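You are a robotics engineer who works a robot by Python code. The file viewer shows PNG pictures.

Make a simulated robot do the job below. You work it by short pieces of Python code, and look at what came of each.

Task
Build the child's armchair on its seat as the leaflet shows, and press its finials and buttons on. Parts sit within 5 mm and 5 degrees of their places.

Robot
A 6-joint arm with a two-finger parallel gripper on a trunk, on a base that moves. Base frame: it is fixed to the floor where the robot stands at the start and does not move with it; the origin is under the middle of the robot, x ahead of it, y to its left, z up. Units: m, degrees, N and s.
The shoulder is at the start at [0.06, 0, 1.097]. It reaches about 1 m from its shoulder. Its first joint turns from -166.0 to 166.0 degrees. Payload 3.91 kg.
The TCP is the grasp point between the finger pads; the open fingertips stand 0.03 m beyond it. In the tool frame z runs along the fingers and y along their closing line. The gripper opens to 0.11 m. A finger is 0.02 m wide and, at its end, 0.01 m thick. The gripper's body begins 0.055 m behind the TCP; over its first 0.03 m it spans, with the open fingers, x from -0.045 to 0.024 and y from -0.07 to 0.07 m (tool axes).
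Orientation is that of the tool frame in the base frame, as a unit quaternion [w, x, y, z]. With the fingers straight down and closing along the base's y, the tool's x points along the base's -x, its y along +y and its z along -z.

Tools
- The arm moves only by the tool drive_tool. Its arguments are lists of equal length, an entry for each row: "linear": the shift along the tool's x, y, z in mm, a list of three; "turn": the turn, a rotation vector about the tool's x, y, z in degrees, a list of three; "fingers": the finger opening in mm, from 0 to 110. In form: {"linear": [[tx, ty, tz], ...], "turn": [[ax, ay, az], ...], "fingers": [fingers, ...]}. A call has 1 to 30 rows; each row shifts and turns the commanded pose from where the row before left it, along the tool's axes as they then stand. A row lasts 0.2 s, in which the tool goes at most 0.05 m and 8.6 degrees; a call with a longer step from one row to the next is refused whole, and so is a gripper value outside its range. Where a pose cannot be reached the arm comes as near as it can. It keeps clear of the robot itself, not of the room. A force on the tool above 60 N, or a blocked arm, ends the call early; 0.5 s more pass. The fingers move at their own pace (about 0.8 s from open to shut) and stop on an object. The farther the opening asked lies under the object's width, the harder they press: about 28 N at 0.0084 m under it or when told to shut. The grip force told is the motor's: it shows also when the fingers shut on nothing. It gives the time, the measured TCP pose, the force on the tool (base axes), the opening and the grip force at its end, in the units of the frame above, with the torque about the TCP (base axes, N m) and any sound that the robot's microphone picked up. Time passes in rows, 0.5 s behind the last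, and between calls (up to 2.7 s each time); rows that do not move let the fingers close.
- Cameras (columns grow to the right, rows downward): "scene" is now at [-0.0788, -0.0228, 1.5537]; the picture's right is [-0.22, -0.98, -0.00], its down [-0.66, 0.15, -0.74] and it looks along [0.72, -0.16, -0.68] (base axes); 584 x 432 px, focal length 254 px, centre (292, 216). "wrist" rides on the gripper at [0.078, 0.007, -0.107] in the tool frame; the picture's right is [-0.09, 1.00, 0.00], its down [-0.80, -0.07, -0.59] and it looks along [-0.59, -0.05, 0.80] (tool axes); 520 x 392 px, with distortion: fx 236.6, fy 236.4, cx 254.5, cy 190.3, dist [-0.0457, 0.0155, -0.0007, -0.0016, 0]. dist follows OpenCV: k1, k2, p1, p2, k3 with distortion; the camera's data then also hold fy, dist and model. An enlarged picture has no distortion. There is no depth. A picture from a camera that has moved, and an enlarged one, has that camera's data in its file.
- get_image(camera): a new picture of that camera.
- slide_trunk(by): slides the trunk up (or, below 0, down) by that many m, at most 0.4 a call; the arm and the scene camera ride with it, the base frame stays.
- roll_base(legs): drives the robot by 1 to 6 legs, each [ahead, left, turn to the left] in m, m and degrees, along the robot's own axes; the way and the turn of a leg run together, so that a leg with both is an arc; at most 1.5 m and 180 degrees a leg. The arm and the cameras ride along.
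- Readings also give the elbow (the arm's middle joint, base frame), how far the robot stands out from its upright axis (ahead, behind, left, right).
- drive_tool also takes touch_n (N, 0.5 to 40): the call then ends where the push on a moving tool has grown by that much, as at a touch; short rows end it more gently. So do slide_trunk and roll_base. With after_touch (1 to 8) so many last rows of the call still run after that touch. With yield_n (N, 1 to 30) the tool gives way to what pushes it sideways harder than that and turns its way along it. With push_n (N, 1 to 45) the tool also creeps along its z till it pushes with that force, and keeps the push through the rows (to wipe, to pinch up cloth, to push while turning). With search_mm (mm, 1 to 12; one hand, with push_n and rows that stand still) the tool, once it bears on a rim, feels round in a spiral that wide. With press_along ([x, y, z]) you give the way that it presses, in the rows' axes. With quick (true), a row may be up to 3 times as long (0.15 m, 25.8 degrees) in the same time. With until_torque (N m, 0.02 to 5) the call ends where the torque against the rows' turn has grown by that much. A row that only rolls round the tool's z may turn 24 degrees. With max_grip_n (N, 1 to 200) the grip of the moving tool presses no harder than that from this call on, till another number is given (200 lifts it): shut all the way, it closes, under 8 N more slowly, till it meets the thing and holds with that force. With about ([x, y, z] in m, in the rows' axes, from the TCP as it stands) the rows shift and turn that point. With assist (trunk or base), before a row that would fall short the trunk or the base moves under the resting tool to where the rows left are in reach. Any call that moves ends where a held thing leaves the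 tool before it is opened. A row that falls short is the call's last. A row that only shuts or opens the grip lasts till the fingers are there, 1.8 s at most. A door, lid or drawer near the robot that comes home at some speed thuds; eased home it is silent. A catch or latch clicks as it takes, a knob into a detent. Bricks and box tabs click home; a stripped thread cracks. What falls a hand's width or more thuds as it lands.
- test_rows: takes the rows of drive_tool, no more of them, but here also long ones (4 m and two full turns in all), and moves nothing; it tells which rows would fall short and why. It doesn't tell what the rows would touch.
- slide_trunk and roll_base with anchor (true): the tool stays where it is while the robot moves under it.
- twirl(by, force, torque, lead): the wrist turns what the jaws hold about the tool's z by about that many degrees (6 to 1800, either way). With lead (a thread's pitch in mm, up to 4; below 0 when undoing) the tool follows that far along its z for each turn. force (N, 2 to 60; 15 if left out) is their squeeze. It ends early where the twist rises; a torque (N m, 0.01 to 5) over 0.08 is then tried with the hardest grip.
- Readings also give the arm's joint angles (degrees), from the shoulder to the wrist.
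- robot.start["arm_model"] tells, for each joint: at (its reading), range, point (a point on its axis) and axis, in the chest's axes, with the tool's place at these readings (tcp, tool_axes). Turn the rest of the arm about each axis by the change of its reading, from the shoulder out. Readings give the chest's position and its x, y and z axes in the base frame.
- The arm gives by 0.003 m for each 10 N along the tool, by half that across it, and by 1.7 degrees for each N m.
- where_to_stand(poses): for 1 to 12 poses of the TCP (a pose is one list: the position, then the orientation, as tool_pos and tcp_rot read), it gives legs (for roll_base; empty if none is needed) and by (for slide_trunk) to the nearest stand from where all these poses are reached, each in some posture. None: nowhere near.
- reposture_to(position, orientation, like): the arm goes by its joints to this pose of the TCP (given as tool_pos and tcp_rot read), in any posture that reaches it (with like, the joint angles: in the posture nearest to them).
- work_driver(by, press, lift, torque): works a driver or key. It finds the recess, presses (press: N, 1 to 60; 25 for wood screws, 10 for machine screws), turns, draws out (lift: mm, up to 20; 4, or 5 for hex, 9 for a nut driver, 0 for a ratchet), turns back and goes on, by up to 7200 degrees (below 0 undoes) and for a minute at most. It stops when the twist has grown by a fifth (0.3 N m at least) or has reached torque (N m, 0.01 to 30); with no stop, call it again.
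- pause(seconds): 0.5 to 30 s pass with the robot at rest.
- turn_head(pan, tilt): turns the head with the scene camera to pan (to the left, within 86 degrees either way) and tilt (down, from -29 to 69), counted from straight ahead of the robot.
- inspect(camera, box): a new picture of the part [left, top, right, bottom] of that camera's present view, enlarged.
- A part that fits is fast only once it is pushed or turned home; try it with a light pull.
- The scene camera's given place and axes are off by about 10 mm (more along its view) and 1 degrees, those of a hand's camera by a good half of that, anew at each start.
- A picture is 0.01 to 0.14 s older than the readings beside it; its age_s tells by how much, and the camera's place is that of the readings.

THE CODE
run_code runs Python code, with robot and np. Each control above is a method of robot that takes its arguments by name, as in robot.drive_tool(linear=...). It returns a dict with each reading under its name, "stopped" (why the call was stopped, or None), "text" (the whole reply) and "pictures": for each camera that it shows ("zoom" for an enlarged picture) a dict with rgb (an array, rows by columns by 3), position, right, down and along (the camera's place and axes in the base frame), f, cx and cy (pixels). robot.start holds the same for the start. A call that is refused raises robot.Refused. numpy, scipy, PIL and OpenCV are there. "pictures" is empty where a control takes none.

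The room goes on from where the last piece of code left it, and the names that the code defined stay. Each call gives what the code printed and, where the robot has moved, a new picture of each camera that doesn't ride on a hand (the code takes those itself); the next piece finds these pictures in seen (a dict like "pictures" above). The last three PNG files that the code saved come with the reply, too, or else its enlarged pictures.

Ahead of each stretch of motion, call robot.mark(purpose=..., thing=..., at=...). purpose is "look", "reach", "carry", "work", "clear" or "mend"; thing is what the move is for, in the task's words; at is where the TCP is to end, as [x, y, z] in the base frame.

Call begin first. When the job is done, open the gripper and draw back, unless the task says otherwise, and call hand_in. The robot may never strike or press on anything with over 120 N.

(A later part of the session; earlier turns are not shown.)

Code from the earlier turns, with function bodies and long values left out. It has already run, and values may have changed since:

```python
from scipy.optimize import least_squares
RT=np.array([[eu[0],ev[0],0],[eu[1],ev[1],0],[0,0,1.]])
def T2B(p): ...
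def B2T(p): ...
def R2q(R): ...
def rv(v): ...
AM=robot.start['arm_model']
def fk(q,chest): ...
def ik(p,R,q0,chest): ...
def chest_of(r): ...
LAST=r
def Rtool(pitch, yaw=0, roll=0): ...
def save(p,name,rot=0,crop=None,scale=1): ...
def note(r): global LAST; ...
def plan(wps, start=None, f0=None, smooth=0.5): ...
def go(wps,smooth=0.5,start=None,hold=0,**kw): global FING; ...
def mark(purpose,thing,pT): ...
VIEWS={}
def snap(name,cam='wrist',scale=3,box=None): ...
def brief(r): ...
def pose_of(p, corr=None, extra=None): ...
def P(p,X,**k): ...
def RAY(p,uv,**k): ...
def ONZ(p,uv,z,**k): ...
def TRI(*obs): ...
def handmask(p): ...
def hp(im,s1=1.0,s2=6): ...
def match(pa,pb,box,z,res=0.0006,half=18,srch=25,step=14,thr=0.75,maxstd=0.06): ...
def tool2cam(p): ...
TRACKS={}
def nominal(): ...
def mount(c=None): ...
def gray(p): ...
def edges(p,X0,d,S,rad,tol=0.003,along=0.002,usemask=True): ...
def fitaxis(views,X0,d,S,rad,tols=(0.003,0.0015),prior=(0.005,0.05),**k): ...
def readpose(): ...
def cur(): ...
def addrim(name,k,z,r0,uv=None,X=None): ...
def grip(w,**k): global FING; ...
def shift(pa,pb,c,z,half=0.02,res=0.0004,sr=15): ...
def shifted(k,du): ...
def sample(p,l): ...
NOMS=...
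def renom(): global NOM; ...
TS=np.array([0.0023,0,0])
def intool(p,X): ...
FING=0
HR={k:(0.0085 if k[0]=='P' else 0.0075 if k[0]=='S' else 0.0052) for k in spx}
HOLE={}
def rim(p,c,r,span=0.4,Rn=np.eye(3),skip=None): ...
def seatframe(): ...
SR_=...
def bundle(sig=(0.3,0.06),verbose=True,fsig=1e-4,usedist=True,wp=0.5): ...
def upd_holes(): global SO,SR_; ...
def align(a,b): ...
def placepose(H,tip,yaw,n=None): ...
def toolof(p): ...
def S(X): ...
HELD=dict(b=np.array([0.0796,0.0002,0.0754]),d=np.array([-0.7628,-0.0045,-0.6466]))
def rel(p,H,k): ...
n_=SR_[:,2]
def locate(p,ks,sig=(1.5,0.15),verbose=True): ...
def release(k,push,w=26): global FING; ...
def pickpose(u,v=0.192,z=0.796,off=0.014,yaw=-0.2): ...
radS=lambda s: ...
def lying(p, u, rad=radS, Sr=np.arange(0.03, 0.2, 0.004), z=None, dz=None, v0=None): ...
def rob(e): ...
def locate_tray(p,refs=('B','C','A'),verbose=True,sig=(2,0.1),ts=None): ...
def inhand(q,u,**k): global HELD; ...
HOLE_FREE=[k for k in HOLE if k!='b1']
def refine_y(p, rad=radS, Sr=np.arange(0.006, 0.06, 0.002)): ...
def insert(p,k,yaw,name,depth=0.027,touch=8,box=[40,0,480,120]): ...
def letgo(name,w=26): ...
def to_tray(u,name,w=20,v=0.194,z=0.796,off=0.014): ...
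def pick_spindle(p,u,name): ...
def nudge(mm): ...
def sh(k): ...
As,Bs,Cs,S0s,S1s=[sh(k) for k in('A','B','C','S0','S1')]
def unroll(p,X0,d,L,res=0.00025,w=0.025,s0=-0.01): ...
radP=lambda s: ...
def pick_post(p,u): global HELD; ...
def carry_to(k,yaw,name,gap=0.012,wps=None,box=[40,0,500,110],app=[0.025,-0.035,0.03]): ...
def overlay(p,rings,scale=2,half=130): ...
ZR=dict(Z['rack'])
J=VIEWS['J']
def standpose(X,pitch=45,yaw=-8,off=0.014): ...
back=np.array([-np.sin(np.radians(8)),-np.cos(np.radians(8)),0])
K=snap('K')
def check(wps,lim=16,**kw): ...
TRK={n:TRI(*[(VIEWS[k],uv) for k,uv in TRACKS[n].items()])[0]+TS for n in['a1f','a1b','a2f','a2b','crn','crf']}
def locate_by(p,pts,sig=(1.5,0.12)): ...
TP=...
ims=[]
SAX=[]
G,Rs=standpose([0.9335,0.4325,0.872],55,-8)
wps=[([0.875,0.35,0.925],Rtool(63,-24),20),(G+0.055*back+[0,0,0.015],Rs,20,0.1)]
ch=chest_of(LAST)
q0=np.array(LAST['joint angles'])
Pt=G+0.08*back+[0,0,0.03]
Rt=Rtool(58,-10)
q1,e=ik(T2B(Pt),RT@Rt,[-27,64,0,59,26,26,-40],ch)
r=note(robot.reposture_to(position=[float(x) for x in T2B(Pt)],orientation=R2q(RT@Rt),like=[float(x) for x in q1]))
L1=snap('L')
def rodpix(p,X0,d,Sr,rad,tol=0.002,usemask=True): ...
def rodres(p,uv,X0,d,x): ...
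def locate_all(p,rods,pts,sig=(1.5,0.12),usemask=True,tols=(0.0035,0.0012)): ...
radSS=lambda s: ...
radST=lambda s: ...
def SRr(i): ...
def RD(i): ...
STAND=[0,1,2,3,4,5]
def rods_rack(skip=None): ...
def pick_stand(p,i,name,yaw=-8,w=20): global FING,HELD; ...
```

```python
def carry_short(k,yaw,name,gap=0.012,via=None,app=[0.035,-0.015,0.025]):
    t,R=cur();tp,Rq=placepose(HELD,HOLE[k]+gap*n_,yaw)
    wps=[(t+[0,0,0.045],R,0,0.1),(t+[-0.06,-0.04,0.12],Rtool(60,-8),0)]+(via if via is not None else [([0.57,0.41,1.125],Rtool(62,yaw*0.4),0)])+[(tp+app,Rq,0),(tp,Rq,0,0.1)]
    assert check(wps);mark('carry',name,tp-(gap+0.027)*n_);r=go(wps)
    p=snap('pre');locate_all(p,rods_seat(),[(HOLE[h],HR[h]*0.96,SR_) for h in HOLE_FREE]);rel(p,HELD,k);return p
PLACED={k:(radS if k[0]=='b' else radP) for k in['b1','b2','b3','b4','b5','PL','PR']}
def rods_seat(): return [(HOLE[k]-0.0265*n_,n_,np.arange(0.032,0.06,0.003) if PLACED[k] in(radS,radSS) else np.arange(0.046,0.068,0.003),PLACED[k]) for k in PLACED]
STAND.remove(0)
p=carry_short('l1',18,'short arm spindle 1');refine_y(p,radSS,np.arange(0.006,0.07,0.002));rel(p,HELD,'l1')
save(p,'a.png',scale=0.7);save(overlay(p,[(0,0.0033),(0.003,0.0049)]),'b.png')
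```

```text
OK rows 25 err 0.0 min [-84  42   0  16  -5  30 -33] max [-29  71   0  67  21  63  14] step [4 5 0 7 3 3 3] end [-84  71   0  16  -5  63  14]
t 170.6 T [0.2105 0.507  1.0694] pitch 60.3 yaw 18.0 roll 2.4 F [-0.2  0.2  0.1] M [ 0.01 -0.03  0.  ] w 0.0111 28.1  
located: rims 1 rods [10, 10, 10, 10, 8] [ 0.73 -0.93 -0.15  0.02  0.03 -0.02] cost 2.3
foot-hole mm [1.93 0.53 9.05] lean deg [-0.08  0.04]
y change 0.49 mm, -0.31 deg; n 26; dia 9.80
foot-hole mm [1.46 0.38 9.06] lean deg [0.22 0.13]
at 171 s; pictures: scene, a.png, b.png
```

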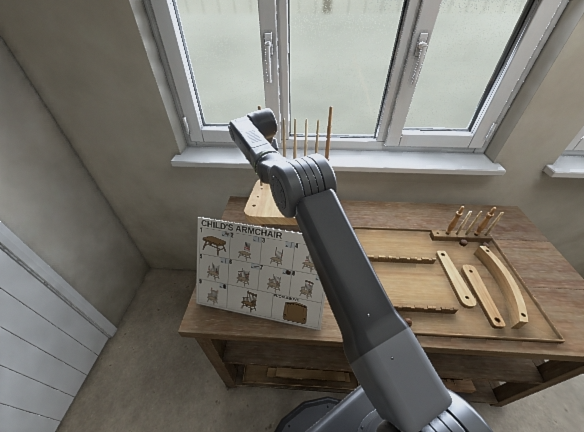

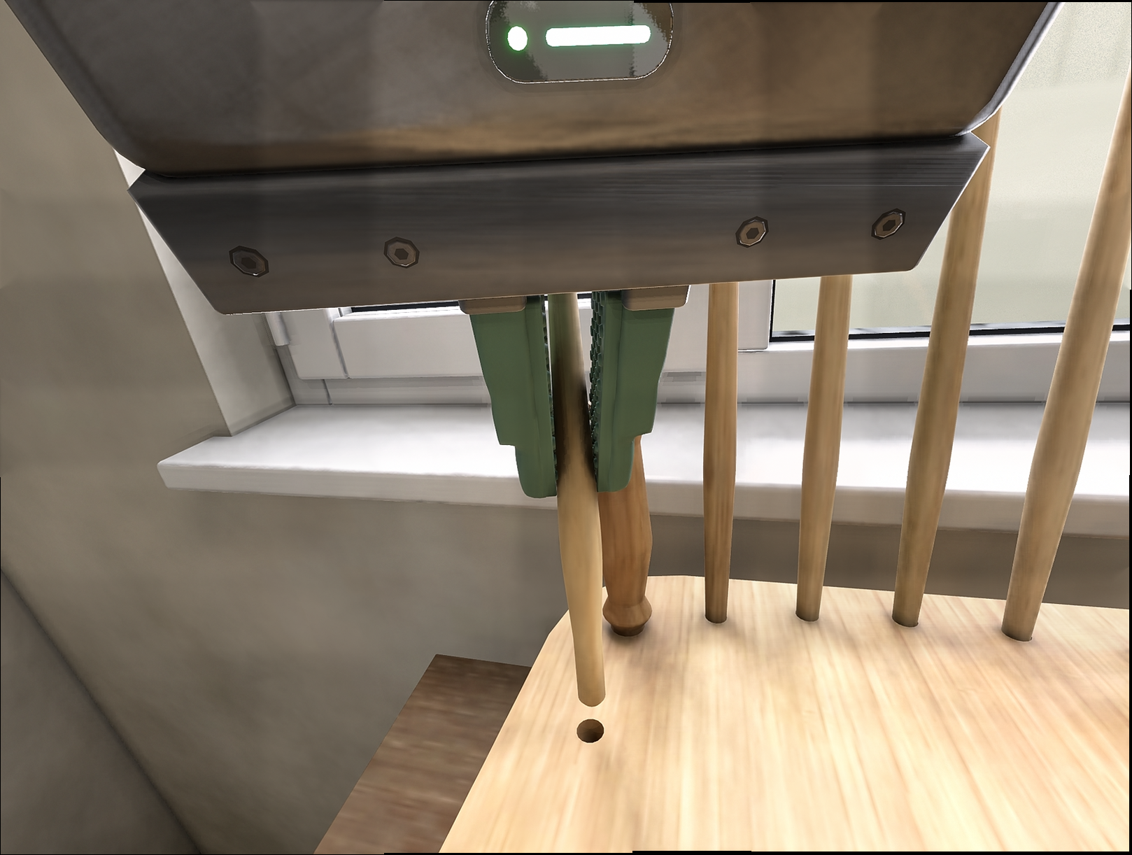

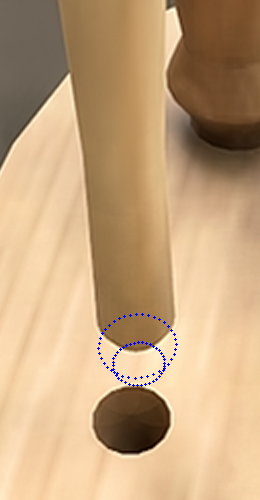

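```python
def insert(p,k,yaw,name,depth=0.0265,touch=8):
    t1,R1=placepose(HELD,HOLE[k]+0.003*n_,yaw)
    mark('work',name,t1-(depth+0.003)*n_)
    r=go([(t1,R1,0,0.02),(t1-(depth+0.008)*n_,R1,0,0.02)],start=toolof(p),smooth=0.2,touch_n=touch)
    q=snap('in');locate_all(q,rods_seat(),[(HOLE[h],HR[h]*0.96,SR_) for h in HOLE_FREE if h!=k]);e=rel(q,HELD,k);save(q,'a.png',crop=(300,450,1618,1222),scale=0.7);return e
HELD['b']=HELD['b']+0.0045*HELD['d']
e=insert(p,'l1',18,'short arm spindle 1')
```

```text
t 173.5 T [0.2089 0.5012 1.0304] pitch 60.0 yaw 18.0 roll 1.9 F [-0.5  2.4  6.5] M [0.11 0.06 0.  ] w 0.011 27.9  
located: rims 1 rods [10, 10, 10, 10] [ 0.73 -0.7   0.    0.02  0.03 -0.  ] cost 1.1
foot-hole mm [  0.74  -0.54 -26.05] lean deg [-0.2  -0.28]
at 173 s; pictures: scene, a.png
```

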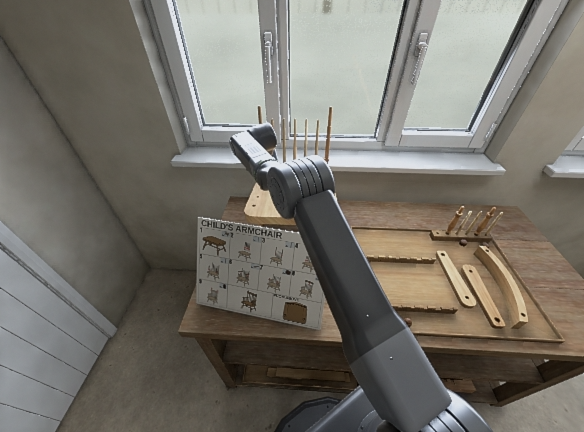

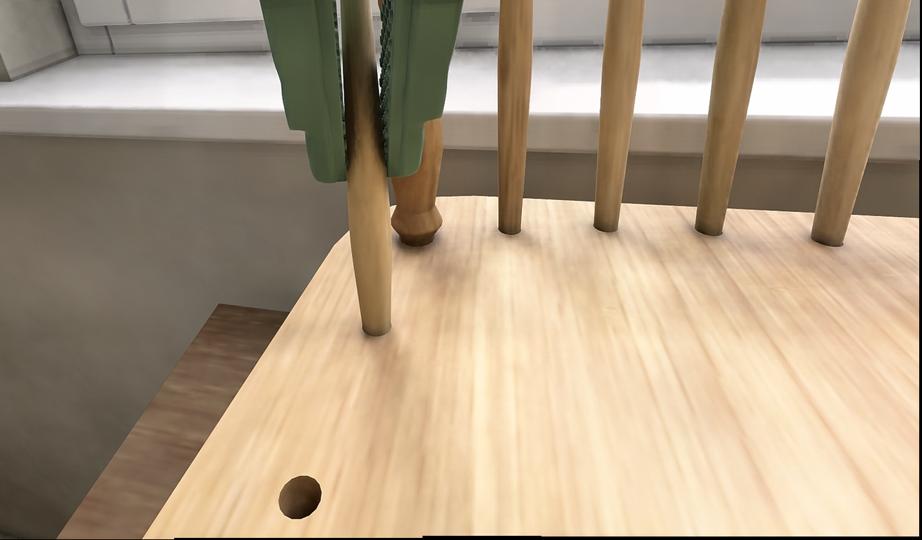

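```python
radSS0=lambda s:radSS(s+0.0045)
radST0=lambda s:radST(s+0.004)
def rods_seat(): return [(HOLE[k]-0.026*n_,n_,np.arange(0.032,0.06,0.003) if PLACED[k] in(radS,radSS0) else np.arange(0.046,0.068,0.003),PLACED[k]) for k in PLACED]
def to_rack(i,name,yaw=-8,w=20,via=None):
    X0,d=SAX[i];G,Rs=standpose(X0+d*(0.872-X0[2]),55,yaw);bk=-rv([0,0,yaw])@[0,1,0];t,R=cur()
    wps=[(t-0.08*R[:,2],R,None,0.15)]+(via if via is not None else [([0.57,0.39,1.105],Rtool(63,4),w+2)])+[(G+0.1*bk+[-0.04,0,0.07],Rtool(60,yaw-2),w),(G+0.065*bk+[0,0,0.02],Rs,w,0.12)]
    assert check(wps);mark('reach',name,G);r=go(wps)
    p=snap('L');NOMS.append(sample(p,LAST));locate_all(p,rods_rack(),TP);return p
def short_cycle(i,k,yaw,name,pyaw=-8,w=20,via1=None,via2=None,**kw):
    p=to_rack(i,name,pyaw,w,via1);q=pick_stand(p,i,name,pyaw,w);STAND.remove(i)
    st=i in(1,4);HELD['b']=HELD['b']+(0.004 if st else 0.0045)*HELD['d']
    p=carry_short(k,yaw,name,via=via2,**kw);refine_y(p,radST0 if st else radSS0,np.arange(0.004,0.024 if st else 0.06,0.002));rel(p,HELD,k)
    save(overlay(p,[(0,0.0055),(0.033,0.0102)] if st else [(0,0.0033),(0.003,0.0049)]),'c.png');return p
import warnings;warnings.filterwarnings('ignore')
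HOLE_FREE.remove('l1');PLACED['l1']=radSS0
letgo('short arm spindle 1',w=24)
p=short_cycle(2,'l2',18,'short arm spindle 2',via2=[([0.57,0.39,1.125],Rtool(62,7),0)],app=[0.035,-0.02,0.025])
```

```text
t 174.5 T [0.209  0.5008 1.03  ] pitch 60.3 yaw 18.0 roll 1.8 F [ 0.2 -0.5 -0.1] M [-0.03  0.03  0.  ] w 0.0241 0.1  
   > mean force: [-0.23, 0.09, 0.04]
OK rows 26 err 0.0 min [-85  41   0  25  -6  33 -45] max [-20  70   0  73  28  56  15] step [4 4 0 6 3 3 4] end [-20  67   0  50  28  33 -45]
t 180.8 T [0.9954 0.3544 0.9009] pitch 55.2 yaw -8.1 roll 0.1 F [-1.4 -0.2  0.4] M [0.02 0.02 0.03] w 0.0203 0.0  
located: rims 1 rods [5, 24, 10, 15, 24] [-0.52 -0.5  -0.86  0.02  0.05  0.04] cost 3.1
OK rows 8 err 0.0 min [-23  67   0  36  22  33 -45] max [-21  76   0  51  27  38 -37] step [1 2 0 3 1 1 2] end [-23  76   0  36  22  38 -37]
t 182.6 T [1.0066 0.4257 0.8833] pitch 55.3 yaw -8.1 roll 0.2 F [ 0.2 -0.2 -0.2] M [-0.01 -0.04  0.02] w 0.0203 0.1  
located: rims 0 rods [13, 19, 18, 17, 24] [-0.09  0.81 -2.33 -0.02  0.01 -0.03] cost 2.8
axis in tool [ 0.0003 -0.0002  0.0135]
t 183.4 T [1.0067 0.424  0.8831] pitch 54.9 yaw -8.1 roll -0.2 F [0.2 0.3 1.6] M [ 0.03 -0.02 -0.02] w 0.0104 28.2  
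   > mean force: [-0.12, -0.02, 0.42]
located: rims 0 rods [16, 24, 17, 24] [-0.85  0.35 -0.89 -0.01 -0.02 -0.03] cost 1.3
y change 0.32 mm, 0.16 deg; n 16; dia nan
{'b': array([ 0.0605, -0.0001,  0.0999]), 'd': array([-0.5714,  0.0017, -0.8207])} perp 0.007431916554241858
OK rows 27 err 0.0 min [-87  40   0  35  -7  38 -36] max [-23  75   0  68  21  53  18] step [4 5 0 5 2 2 3] end [-87  61   0  37  -7  53  18]
t 189.7 T [0.2046 0.4483 1.078 ] pitch 60.8 yaw 17.6 roll 1.9 F [ 0.1 -0.7  0.4] M [-0.03  0.02  0.02] w 0.0104 27.9  
located: rims 1 rods [10, 10, 10, 10, 10, 6, 10] [ 0.14  0.48  0.38 -0.   -0.02 -0.01] cost 3.3
foot-hole mm [ 1.05 -0.39 14.55] lean deg [-0.1   0.05]
y change -0.42 mm, 0.23 deg; n 23; dia 9.76
foot-hole mm [ 1.44 -0.26 14.55] lean deg [-0.32 -0.02]
at 190 s; pictures: scene, b.png, c.png
```

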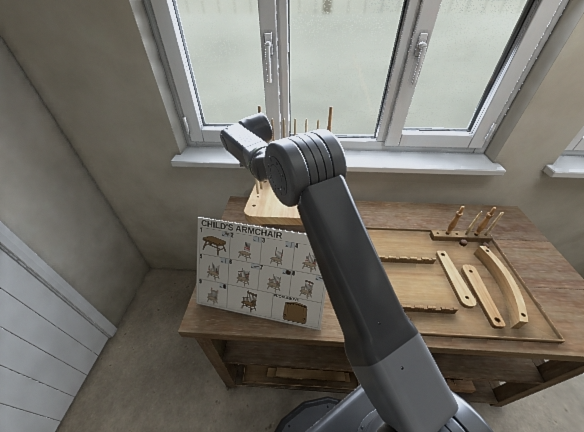

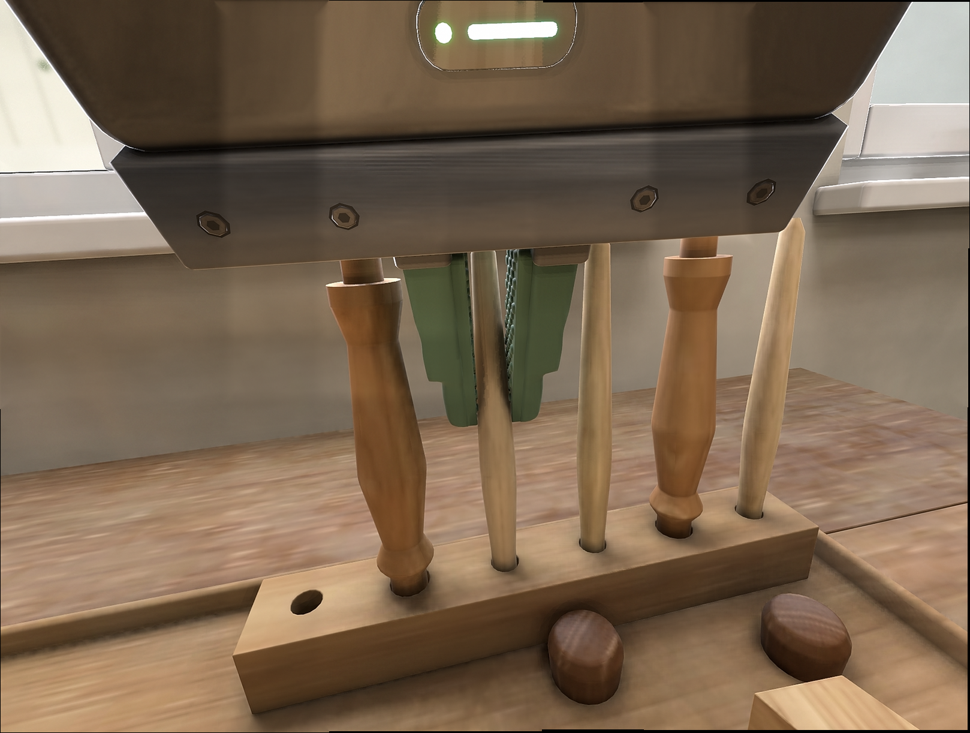

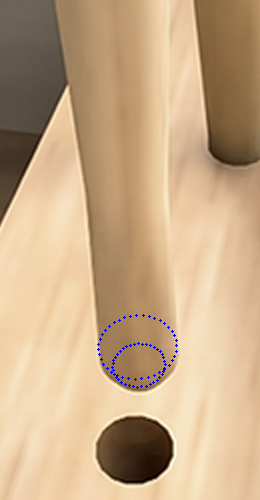

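```python
e=insert(p,'l2',18,'short arm spindle 2')
assert e[2]<-23.5
HOLE_FREE.remove('l2');PLACED['l2']=radSS0
letgo('short arm spindle 2',w=24)
p=short_cycle(3,'r1',4,'short arm spindle 3',pyaw=-10,via1=[([0.57,0.36,1.11],Rtool(63,4),22)],via2=[([0.68,0.43,1.10],Rtool(61,-3),0)])
```

```text
t 193.0 T [0.2023 0.4455 1.0387] pitch 60.5 yaw 18.2 roll 2.4 F [ 0.7 -2.3  3. ] M [-0.06 -0.    0.01] w 0.0104 28.3 STOP: stopped in row 13: the force on the tool changed by as much as was asked; the commanded pose now lies on the row's line, as far along as the tool got
   > stopped in row 13: the force on the tool changed by as much as was asked; the commanded pose now lies on the row's line, as far along as the tool got
located: rims 1 rods [10, 10, 10, 10, 4, 7] [ 1.97  0.69  0.04 -0.   -0.01 -0.05] cost 3.9
foot-hole mm [ -0.08   1.3  -25.  ] lean deg [ 0.22 -0.15]
t 193.8 T [0.2042 0.4443 1.0389] pitch 60.6 yaw 18.2 roll 2.4 F [-1.  -0.5  0.1] M [-0.04  0.01  0.  ] w 0.0238 0.0  
   > mean force: [0.12, -0.19, -0.42]
OK rows 27 err 0.0 min [-87  37   0  41  -7  34 -43] max [-18  69   0  76  26  49  18] step [4 3 0 5 2 2 4] end [-18  69   0  45  26  36 -43]
t 200.2 T [1.0297 0.358  0.9025] pitch 55.3 yaw -10.1 roll 0.0 F [-0.6 -0.6  0.4] M [-0.01 -0.   -0.02] w 0.0207 0.0  
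located: rims 1 rods [15, 24, 5, 24] [ 0.69 -0.16 -3.29 -0.01  0.05 -0.03] cost 6.2
OK rows 8 err 0.0 min [-21  69   0  29  20  35 -42] max [-19  79   0  46  25  42 -35] step [0 2 0 3 1 1 1] end [-21  79   0  29  20  42 -35]
t 201.9 T [1.0438 0.4248 0.8832] pitch 55.0 yaw -10.0 roll 0.1 F [ 0.9 -0.3  0.1] M [-0.    0.04  0.02] w 0.0207 0.1  
located: rims 0 rods [16, 18, 13, 24] [-0.08  1.22 -3.6  -0.03 -0.02 -0.03] cost 4.6
axis in tool [-0.0014 -0.0007  0.0146]
t 202.7 T [1.044  0.4251 0.883 ] pitch 55.0 yaw -10.0 roll 0.1 F [-0.2  0.   0.2] M [-0.    0.01  0.01] w 0.0112 27.8  
   > mean force: [0.24, 0.31, 0.11]
located: rims 0 rods [16, 16, 24] [-0.16  1.19 -3.47 -0.03 -0.02 -0.02] cost 4.1
y change 0.10 mm, 0.38 deg; n 16; dia nan
{'b': array([ 0.0589, -0.001 ,  0.1008]), 'd': array([-0.5702,  0.0118, -0.8214])} perp 0.009103104051406052
OK rows 22 err 0.0 min [-68  47   0  28  -5  42 -34] max [-21  79   0  60  20  50  12] step [4 5 0 5 2 1 4] end [-68  58   0  44  -5  50  12]
t 207.7 T [0.4651 0.5046 1.0675] pitch 60.7 yaw 3.9 roll 1.0 F [-0.5  0.4  0. ] M [0.02 0.01 0.01] w 0.0112 28.3  
located: rims 1 rods [10, 10, 10, 10, 10, 6, 8] [ 0.36  0.66 -0.36 -0.   -0.02 -0.05] cost 3.6
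foot-hole mm [-1.   -0.98 10.78] lean deg [-0.21 -0.4 ]
y change 0.05 mm, 0.05 deg; n 22; dia 9.91
foot-hole mm [-1.04 -0.98 10.78] lean deg [-0.26 -0.4 ]
at 208 s; pictures: scene, a.png, b.png, c.png
```

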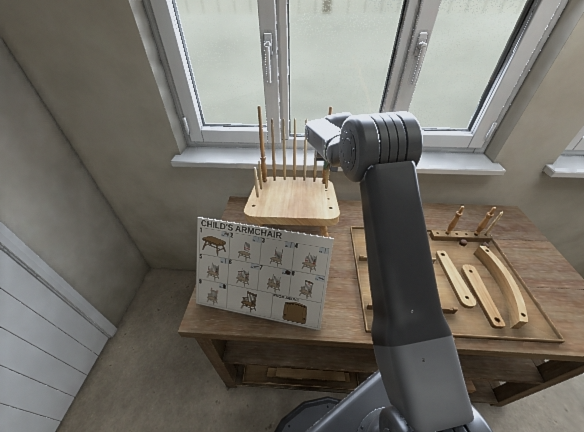

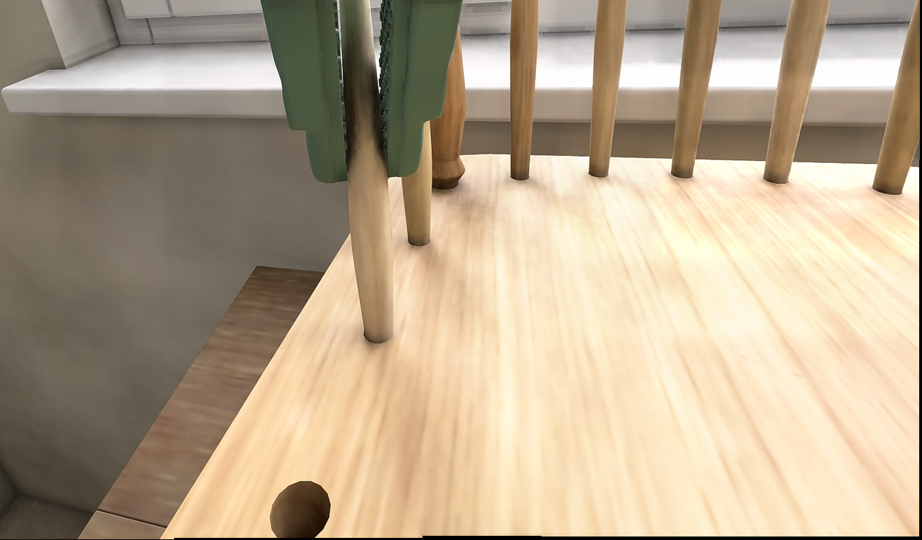

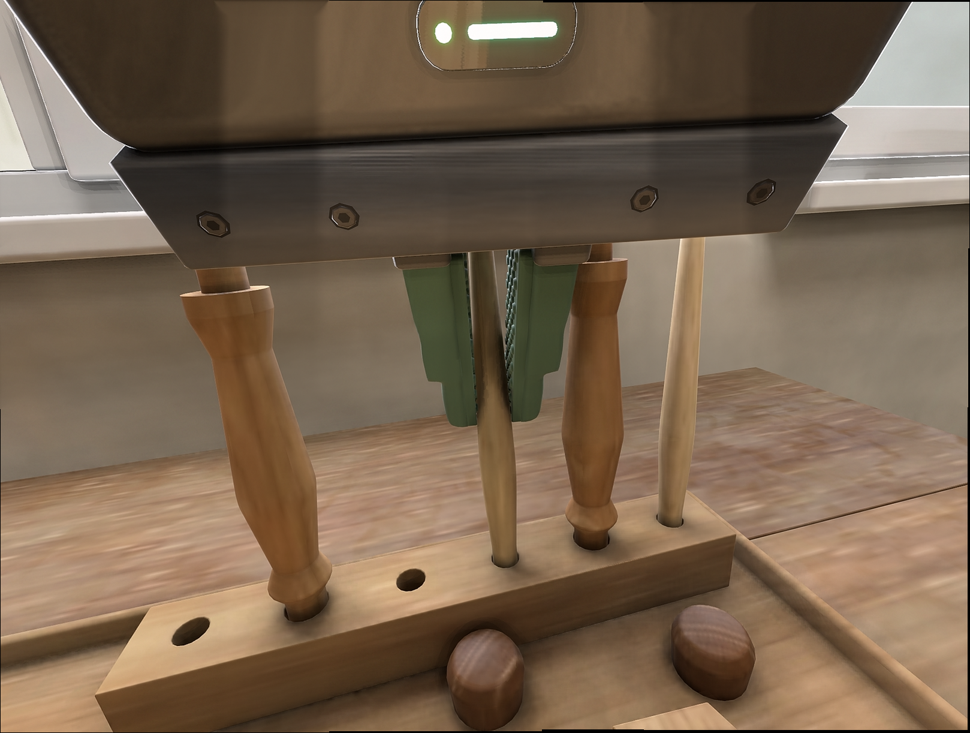

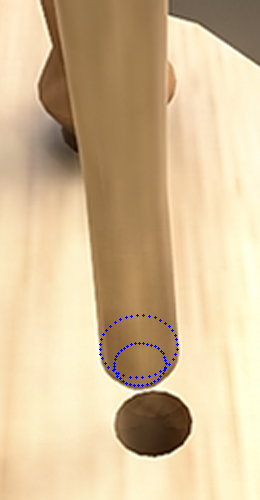

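```python
nudge(0.5)
e=insert(p,'r1',4,'short arm spindle 3')
assert e[2]<-23.5
HOLE_FREE.remove('r1');PLACED['r1']=radSS0
letgo('short arm spindle 3',w=24)
p=to_rack(5,'short arm spindle 4',-20,20,[([0.70,0.39,1.07],Rtool(62,-4),22)]);save(p,'b.png',scale=0.7);print(toolof(p)[0])
```

```text
t 210.9 T [0.4663 0.5019 1.0311] pitch 60.8 yaw 3.8 roll 1.2 F [-1.1  0.1  0.7] M [ 0.01 -0.03 -0.02] w 0.0112 28.3 STOP: stopped in row 12: the force on the tool changed by as much as was asked; the commanded pose now lies on the row's line, as far along as the tool got
   > stopped in row 12: the force on the tool changed by as much as was asked; the commanded pose now lies on the row's line, as far along as the tool got
located: rims 1 rods [10, 10, 10, 10, 10] [ 0.36 -0.29  0.13  0.01 -0.03 -0.04] cost 1.3
foot-hole mm [ -0.2    0.01 -24.93] lean deg [ 0.03 -0.23]
t 211.7 T [0.4675 0.5015 1.0301] pitch 61.4 yaw 3.9 roll 1.2 F [-0.6 -0.2  0.7] M [-0.   -0.02  0.  ] w 0.024 0.0  
   > mean force: [0.57, 0.09, -0.29]
OK rows 23 err 0.0 min [-67  44   0  36  -5  35 -29] max [-16  74   0  69  17  47  12] step [4 3 0 4 2 2 3] end [-16  74   0  36  17  37 -29]
t 216.8 T [1.0968 0.3613 0.9031] pitch 54.9 yaw -20.1 roll 0.4 F [-0.8  1.2  0.1] M [ 0.   -0.01 -0.02] w 0.0201 0.1  
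located: rims 1 rods [16, 10, 24] [-0.    0.75 -3.23 -0.03  0.03  0.01] cost 6.1
[1.0955 0.3582 0.9034]
at 217 s; pictures: scene, a.png, b.png
```

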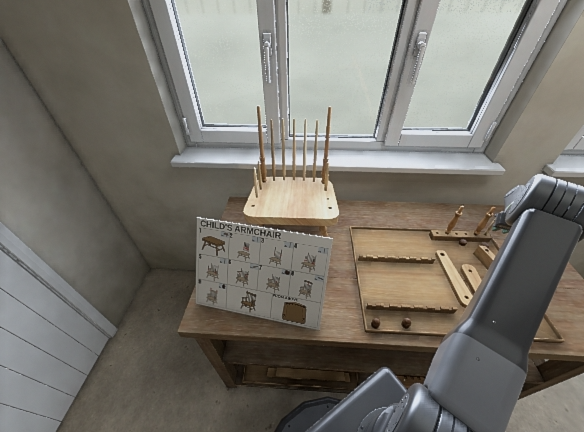

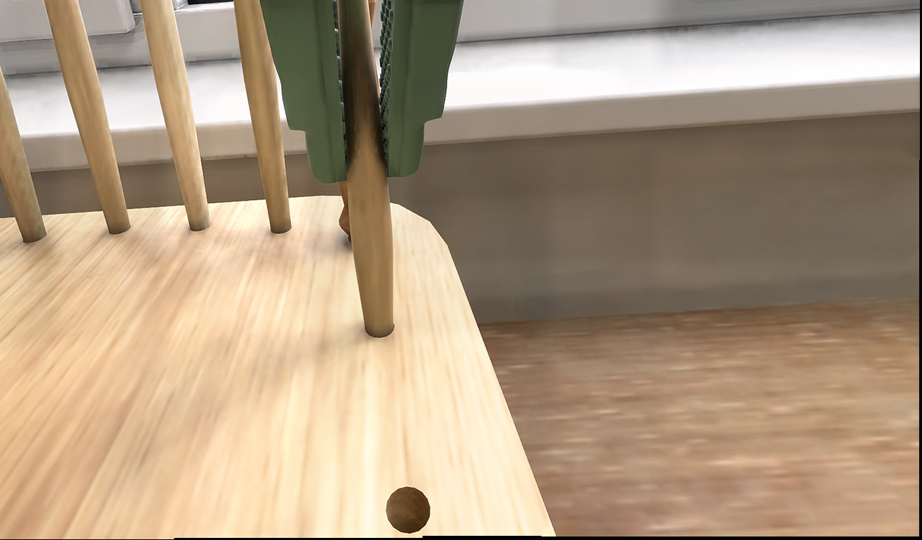

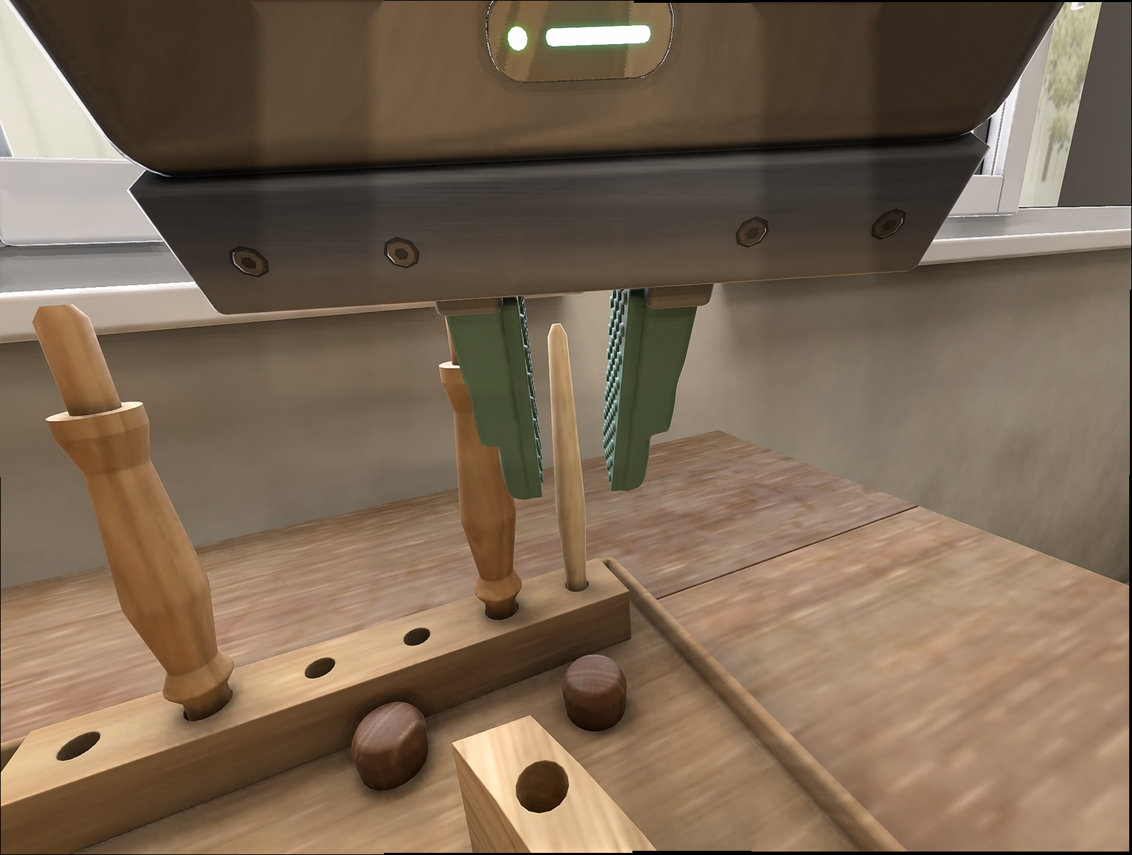

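```python
X0,d,n,e_,rr=fitaxis([J,K,L1,ZR,p],SAX[5][0],SAX[5][1],SRr(5),RD(5),prior=(0.003,0.01),tols=(0.002,0.001));print(SAX[5],X0,d,e_)
q=pick_stand(p,5,'short arm spindle 4',-16,17);STAND.remove(5);HELD['b']=HELD['b']+0.0045*HELD['d']
t,R=cur()
def carry_short(k,yaw,name,gap=0.012,via=None,app=[0.035,-0.015,0.025],first=[-0.06,-0.04,0.12]):
    t,R=cur();tp,Rq=placepose(HELD,HOLE[k]+gap*n_,yaw)
    wps=[(t+[0,0,0.045],R,0,0.1),(t+first,Rtool(58,-12),0)]+via+[(tp+app,Rq,0),(tp,Rq,0,0.1)]
    assert check(wps);mark('carry',name,tp-(gap+0.027)*n_);r=go(wps)
    p=snap('pre');locate_all(p,rods_seat(),[(HOLE[h],HR[h]*0.96,SR_) for h in HOLE_FREE]);rel(p,HELD,k);return p
p=carry_short('r2',4,'short arm spindle 4',via=[([0.68,0.39,1.10],Rtool(61,-3),0)],first=[-0.04,-0.07,0.10])
refine_y(p,radSS0,np.arange(0.004,0.06,0.002));rel(p,HELD,'r2');save(overlay(p,[(0,0.0033),(0.003,0.0049)]),'c.png')
```

```text
(array([1.1222, 0.4317, 0.7665]), array([-0.0085, -0.0097,  0.9999])) [1.1214 0.431  0.7665] [-0.0018 -0.0041  1.    ] 0.085
OK rows 8 err 0.0 min [-17  74   0   9  15  37 -31] max [-16  88   0  36  18  51 -27] step [0 3 0 5 1 3 1] end [-17  88   0   9  15  51 -27]
t 218.5 T [1.1192 0.4251 0.8828] pitch 55.2 yaw -16.2 roll -0.1 F [ 0.8 -0.  -0.2] M [-0.    0.01  0.  ] w 0.017 0.1  
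located: rims 0 rods [14, 16] [ 0.34  0.4  -1.34 -0.01  0.01 -0.01] cost 1.2
axis in tool [ 0.0001 -0.0001  0.0131]
t 219.3 T [1.1201 0.4246 0.8825] pitch 55.0 yaw -16.3 roll -0.6 F [-0.5  0.2 -0.2] M [-0.01 -0.04  0.  ] w 0.0108 27.8  
   > mean force: [0.25, -0.11, 0.2]
located: rims 0 rods [14] [-1.69  0.22 -0.46 -0.   -0.03  0.  ] cost 0.8
y change 0.54 mm, 0.44 deg; n 19; dia nan
{'b': array([ 0.0601, -0.0002,  0.0995]), 'd': array([-0.5635,  0.0037, -0.8261])} perp 0.006427379810749722
OK rows 23 err 0.0 min [-68  42   0   9  -6  39 -34] max [-17  88   0  68  18  52  14] step [ 4  7  0 10  2  2  5] end [-68  50   0  58  -6  43  14]
t 224.4 T [0.4715 0.4477 1.0775] pitch 61.1 yaw 4.3 roll 1.0 F [ 0.5  0.5 -0.7] M [-0.    0.04  0.03] w 0.0108 28.5  
located: rims 1 rods [10, 10, 10, 10, 10, 8, 10, 9] [-0.13  0.73 -0.78 -0.01 -0.04 -0.03] cost 5.1
foot-hole mm [-0.78 -1.87 15.31] lean deg [ 0.3  -0.35]
y change 0.35 mm, -0.25 deg; n 26; dia 9.76
foot-hole mm [-1.13 -1.9  15.31] lean deg [ 0.55 -0.33]
at 224 s; pictures: scene, b.png, c.png
```

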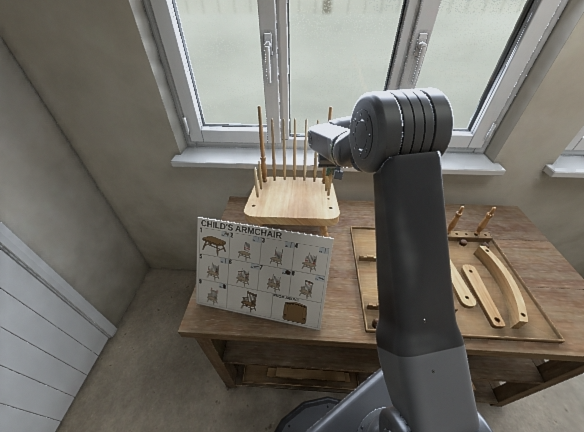

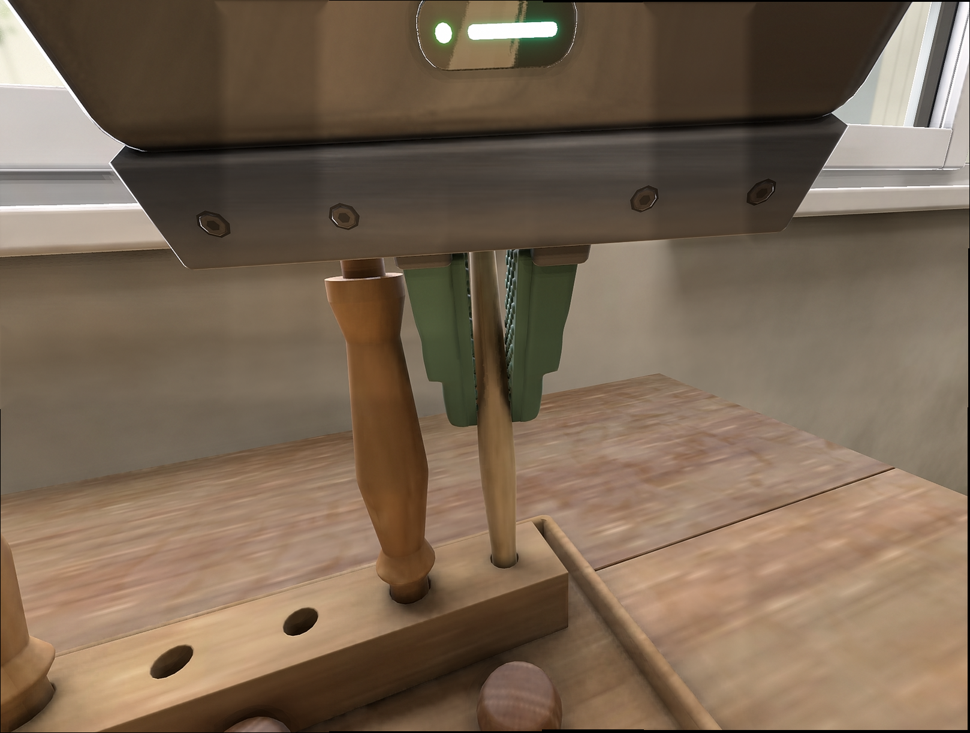

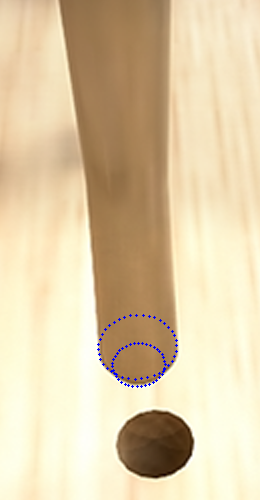

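```python
g=VIEWS['grip'];SAX[5]=(X0,d);g['extra']=g['extra']+np.array([0,0.5,-1.6,0,0,0]);t,R=toolof(g)
H2=dict(b=(X0+0.0045*d-t)@R,d=d@R);print(H2,H2['b']@np.cross([0,1,0],H2['d']))
HELD=dict(b=np.array([H2['b'][0],HELD['b'][1],H2['b'][2]]),d=np.array([H2['d'][0],HELD['d'][1],H2['d'][2]]));HELD['d']/=np.linalg.norm(HELD['d'])
refine_y(p,radSS0,np.arange(0.004,0.06,0.002));rel(p,HELD,'r2')
e=insert(p,'r2',4,'short arm spindle 4')
```

```text
{'b': array([ 0.0569, -0.0003,  0.0963]), 'd': array([-0.5694, -0.0089, -0.822 ])} 0.008084099301043212
y change -0.04 mm, -0.02 deg; n 25; dia 9.81
foot-hole mm [-1.16 -1.05 15.26] lean deg [0.54 0.08]
t 227.7 T [0.471  0.4439 1.0356] pitch 60.8 yaw 3.8 roll 0.3 F [1.2 0.2 1.4] M [ 0.04 -0.07  0.  ] w 0.0108 28.1 STOP: stopped in row 13: the force on the tool changed by as much as was asked; the commanded pose now lies on the row's line, as far along as the tool got
   > stopped in row 13: the force on the tool changed by as much as was asked; the commanded pose now lies on the row's line, as far along as the tool got
located: rims 1 rods [10, 10, 10, 10, 6, 8, 6] [-0.28 -0.17 -0.85  0.01 -0.03 -0.02] cost 4.5
foot-hole mm [ -0.43   0.43 -25.86] lean deg [-0.07 -0.27]
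at 228 s; pictures: scene, a.png
```

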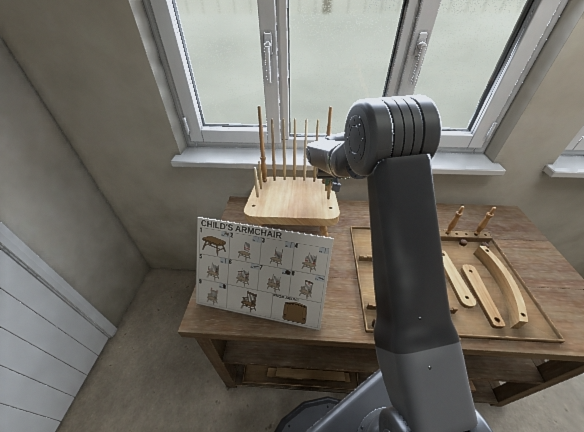

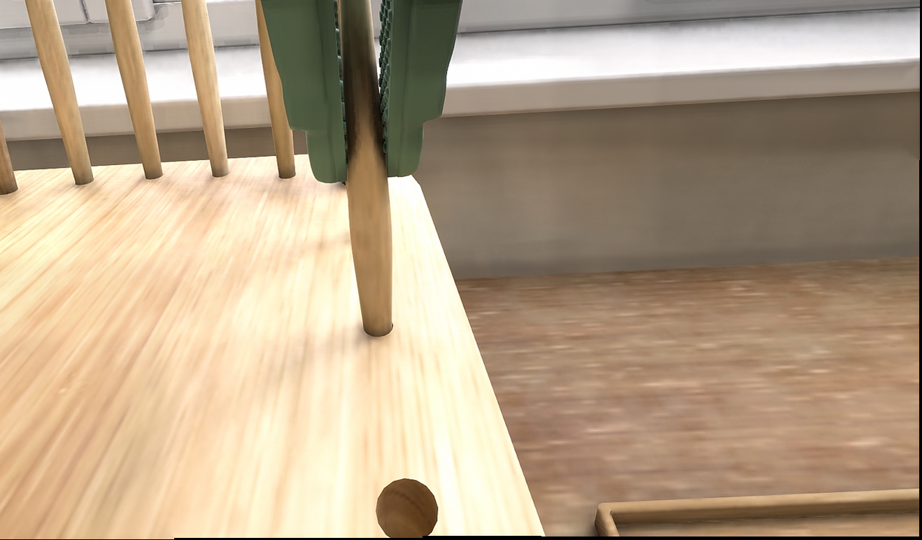

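```python
HOLE_FREE.remove('r2');PLACED['r2']=radSS0
Lv=VIEWS['L'];BH={}
for i,uv in[(0,(79/.7,745/.7)),(2,(320/.7,668/.7)),(3,(416/.7,636/.7))]:
    c,r1,e=rim(Lv,ONZ(Lv,uv,0.793),0.0056);BH[i]=c;print(i,c,r1,e)
BH[5]=BH[3]+(BH[3]-BH[0])*2/3
TP=TP+[(c,0.0056) for c in BH.values()]
letgo('short arm spindle 4',w=26)
p=to_rack(1,'the left arm stump',-8,34,[([0.66,0.37,1.085],Rtool(63,-3),30)])
q=pick_stand(p,1,'the left arm stump',-8,34);STAND.remove(1);HELD['b']=HELD['b']+0.004*HELD['d']
RS=[(0,0.0055),(0.033,0.0102)];o1=overlay(q,RS)
p=carry_short('SL',18,'the left arm stump',via=[([0.58,0.345,1.125],Rtool(62,6),0),([0.40,0.345,1.125],Rtool(61,14),0)],app=[0.035,-0.015,0.025])
refine_y(p,radST0,np.arange(0.004,0.024,0.002));rel(p,HELD,'SL');save(np.hstack([o1,overlay(p,RS)]),'c.png')
```

```text
0 [0.9303 0.4336 0.793 ] 0.005648167208635677 0.049151354948860554
2 [1.0069 0.4328 0.793 ] 0.00564282804844256 0.051047260554893656
3 [1.0451 0.4324 0.793 ] 0.005632016066541231 0.04301172744835256
t 228.8 T [0.4692 0.4437 1.0361] pitch 61.4 yaw 3.9 roll 0.3 F [-0.6 -0.2  0.3] M [-0.02  0.06 -0.02] w 0.0255 0.1  
   > mean force: [0.12, 0.04, 0.01]
OK rows 20 err 0.0 min [-69  40   0  56  -7  29 -44] max [-23  64   0  74  28  42  15] step [4 3 0 3 3 2 5] end [-23  64   0  56  28  29 -44]
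t 233.1 T [0.9611 0.3564 0.9026] pitch 54.9 yaw -8.5 roll 0.1 F [-0.1  0.4 -0.3] M [ 0.01  0.   -0.01] w 0.0336 0.0  
located: rims 5 rods [15, 16] [-0.99 -0.27 -3.23 -0.05 -0.04 -0.03] cost 7.4
OK rows 8 err 0.0 min [-26  64   0  42  21  29 -43] max [-23  73   0  57  28  34 -35] step [1 2 0 3 1 1 2] end [-26  73   0  42  21  34 -35]
t 234.8 T [0.9689 0.4255 0.8826] pitch 54.9 yaw -8.0 roll 0.1 F [-0.7 -0.1  0.4] M [0.01 0.04 0.  ] w 0.0336 0.0  
located: rims 4 rods [17, 15] [-0.74 -0.34 -2.48  0.02  0.    0.01] cost 6.1
axis in tool [ 0.0004 -0.0006  0.0141]
t 235.6 T [0.9695 0.4249 0.8829] pitch 55.1 yaw -8.0 roll 0.0 F [-0.3 -0.2 -0.3] M [ 0.02 -0.02 -0.01] w 0.0209 27.9  
   > mean force: [0.27, -0.08, 0.4]
located: rims 4 rods [13] [-1.46 -0.99 -1.57  0.03  0.02  0.02] cost 3.9
y change 0.88 mm, -0.11 deg; n 9; dia nan
{'b': array([0.0623, 0.0002, 0.1003]), 'd': array([-0.5783, -0.0005, -0.8158])} perp 0.007183113976408035
OK rows 26 err 0.0 min [-91  34   0  42 -10  34 -35] max [-26  73   0  77  21  46  24] step [4 5 0 6 3 2 5] end [-91  53   0  52 -10  46  24]
t 241.9 T [0.1995 0.3885 1.0797] pitch 60.0 yaw 17.7 roll 1.7 F [ 0.1 -0.3 -0.7] M [0.02 0.01 0.02] w 0.0209 28.3  
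located: rims 1 rods [10, 10, 10, 10, 10, 10, 10] [ 0.74 -0.2   0.51  0.01 -0.06 -0.05] cost 2.3
foot-hole mm [ 1.43 -0.12  9.5 ] lean deg [-0.08 -0.29]
y change 0.09 mm, -0.07 deg; n 10; dia 13.73
foot-hole mm [ 1.34 -0.15  9.5 ] lean deg [-0.01 -0.27]
at 242 s; pictures: scene, b.png, c.png
```

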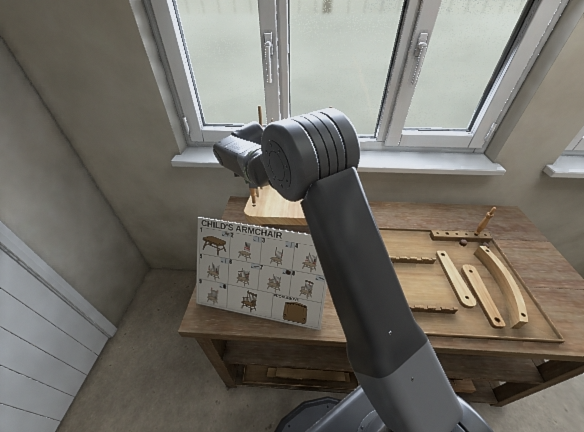

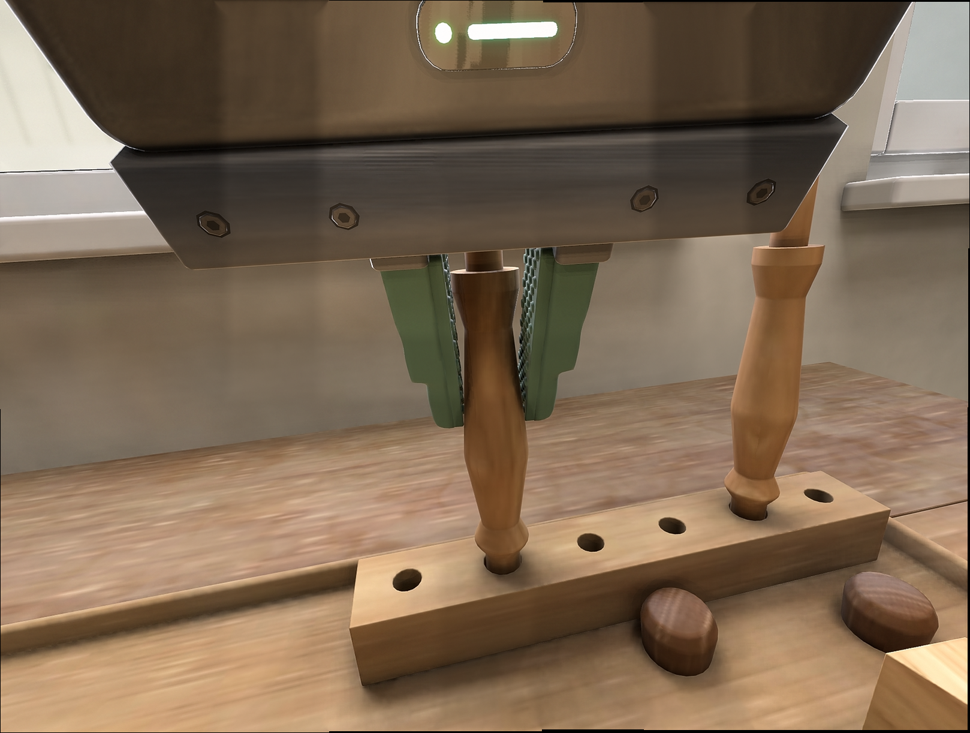

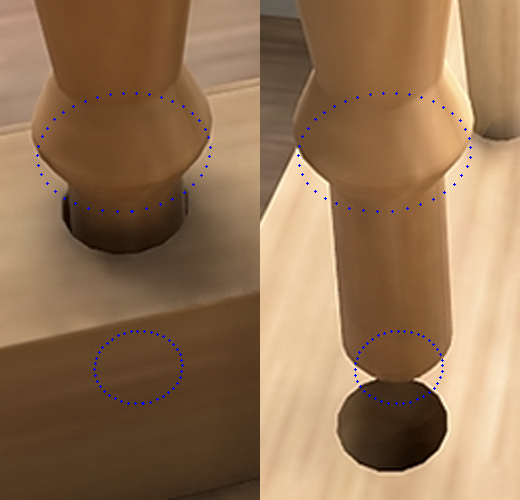

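```python
nudge(-1.8);HELD['b']=HELD['b']+0.002*HELD['d']
refine_y(p,radST0,np.arange(0.004,0.024,0.002));rel(p,HELD,'SL');save(overlay(p,RS),'c.png')
e=insert(p,'SL',18,'the left arm stump')
```

```text
y change -0.08 mm, -0.02 deg; n 10; dia 13.91
foot-hole mm [ 0.86  1.58 11.51] lean deg [ 0.01 -0.26]
t 245.0 T [0.1975 0.3833 1.0443] pitch 59.8 yaw 18.2 roll 1.6 F [ 0.1  1.6 -0.6] M [0.07 0.01 0.  ] w 0.0209 28.1 STOP: stopped in row 12: the force on the tool changed by as much as was asked; the commanded pose now lies on the row's line, as far along as the tool got
   > stopped in row 12: the force on the tool changed by as much as was asked; the commanded pose now lies on the row's line, as far along as the tool got
located: rims 0 rods [10, 10, 10, 10, 10, 7] [ 0.86 -0.05  0.01  0.    0.05 -0.  ] cost 2.3
foot-hole mm [ -0.54  -0.22 -24.29] lean deg [-0.04 -0.37]
at 245 s; pictures: scene, c.png, a.png
```

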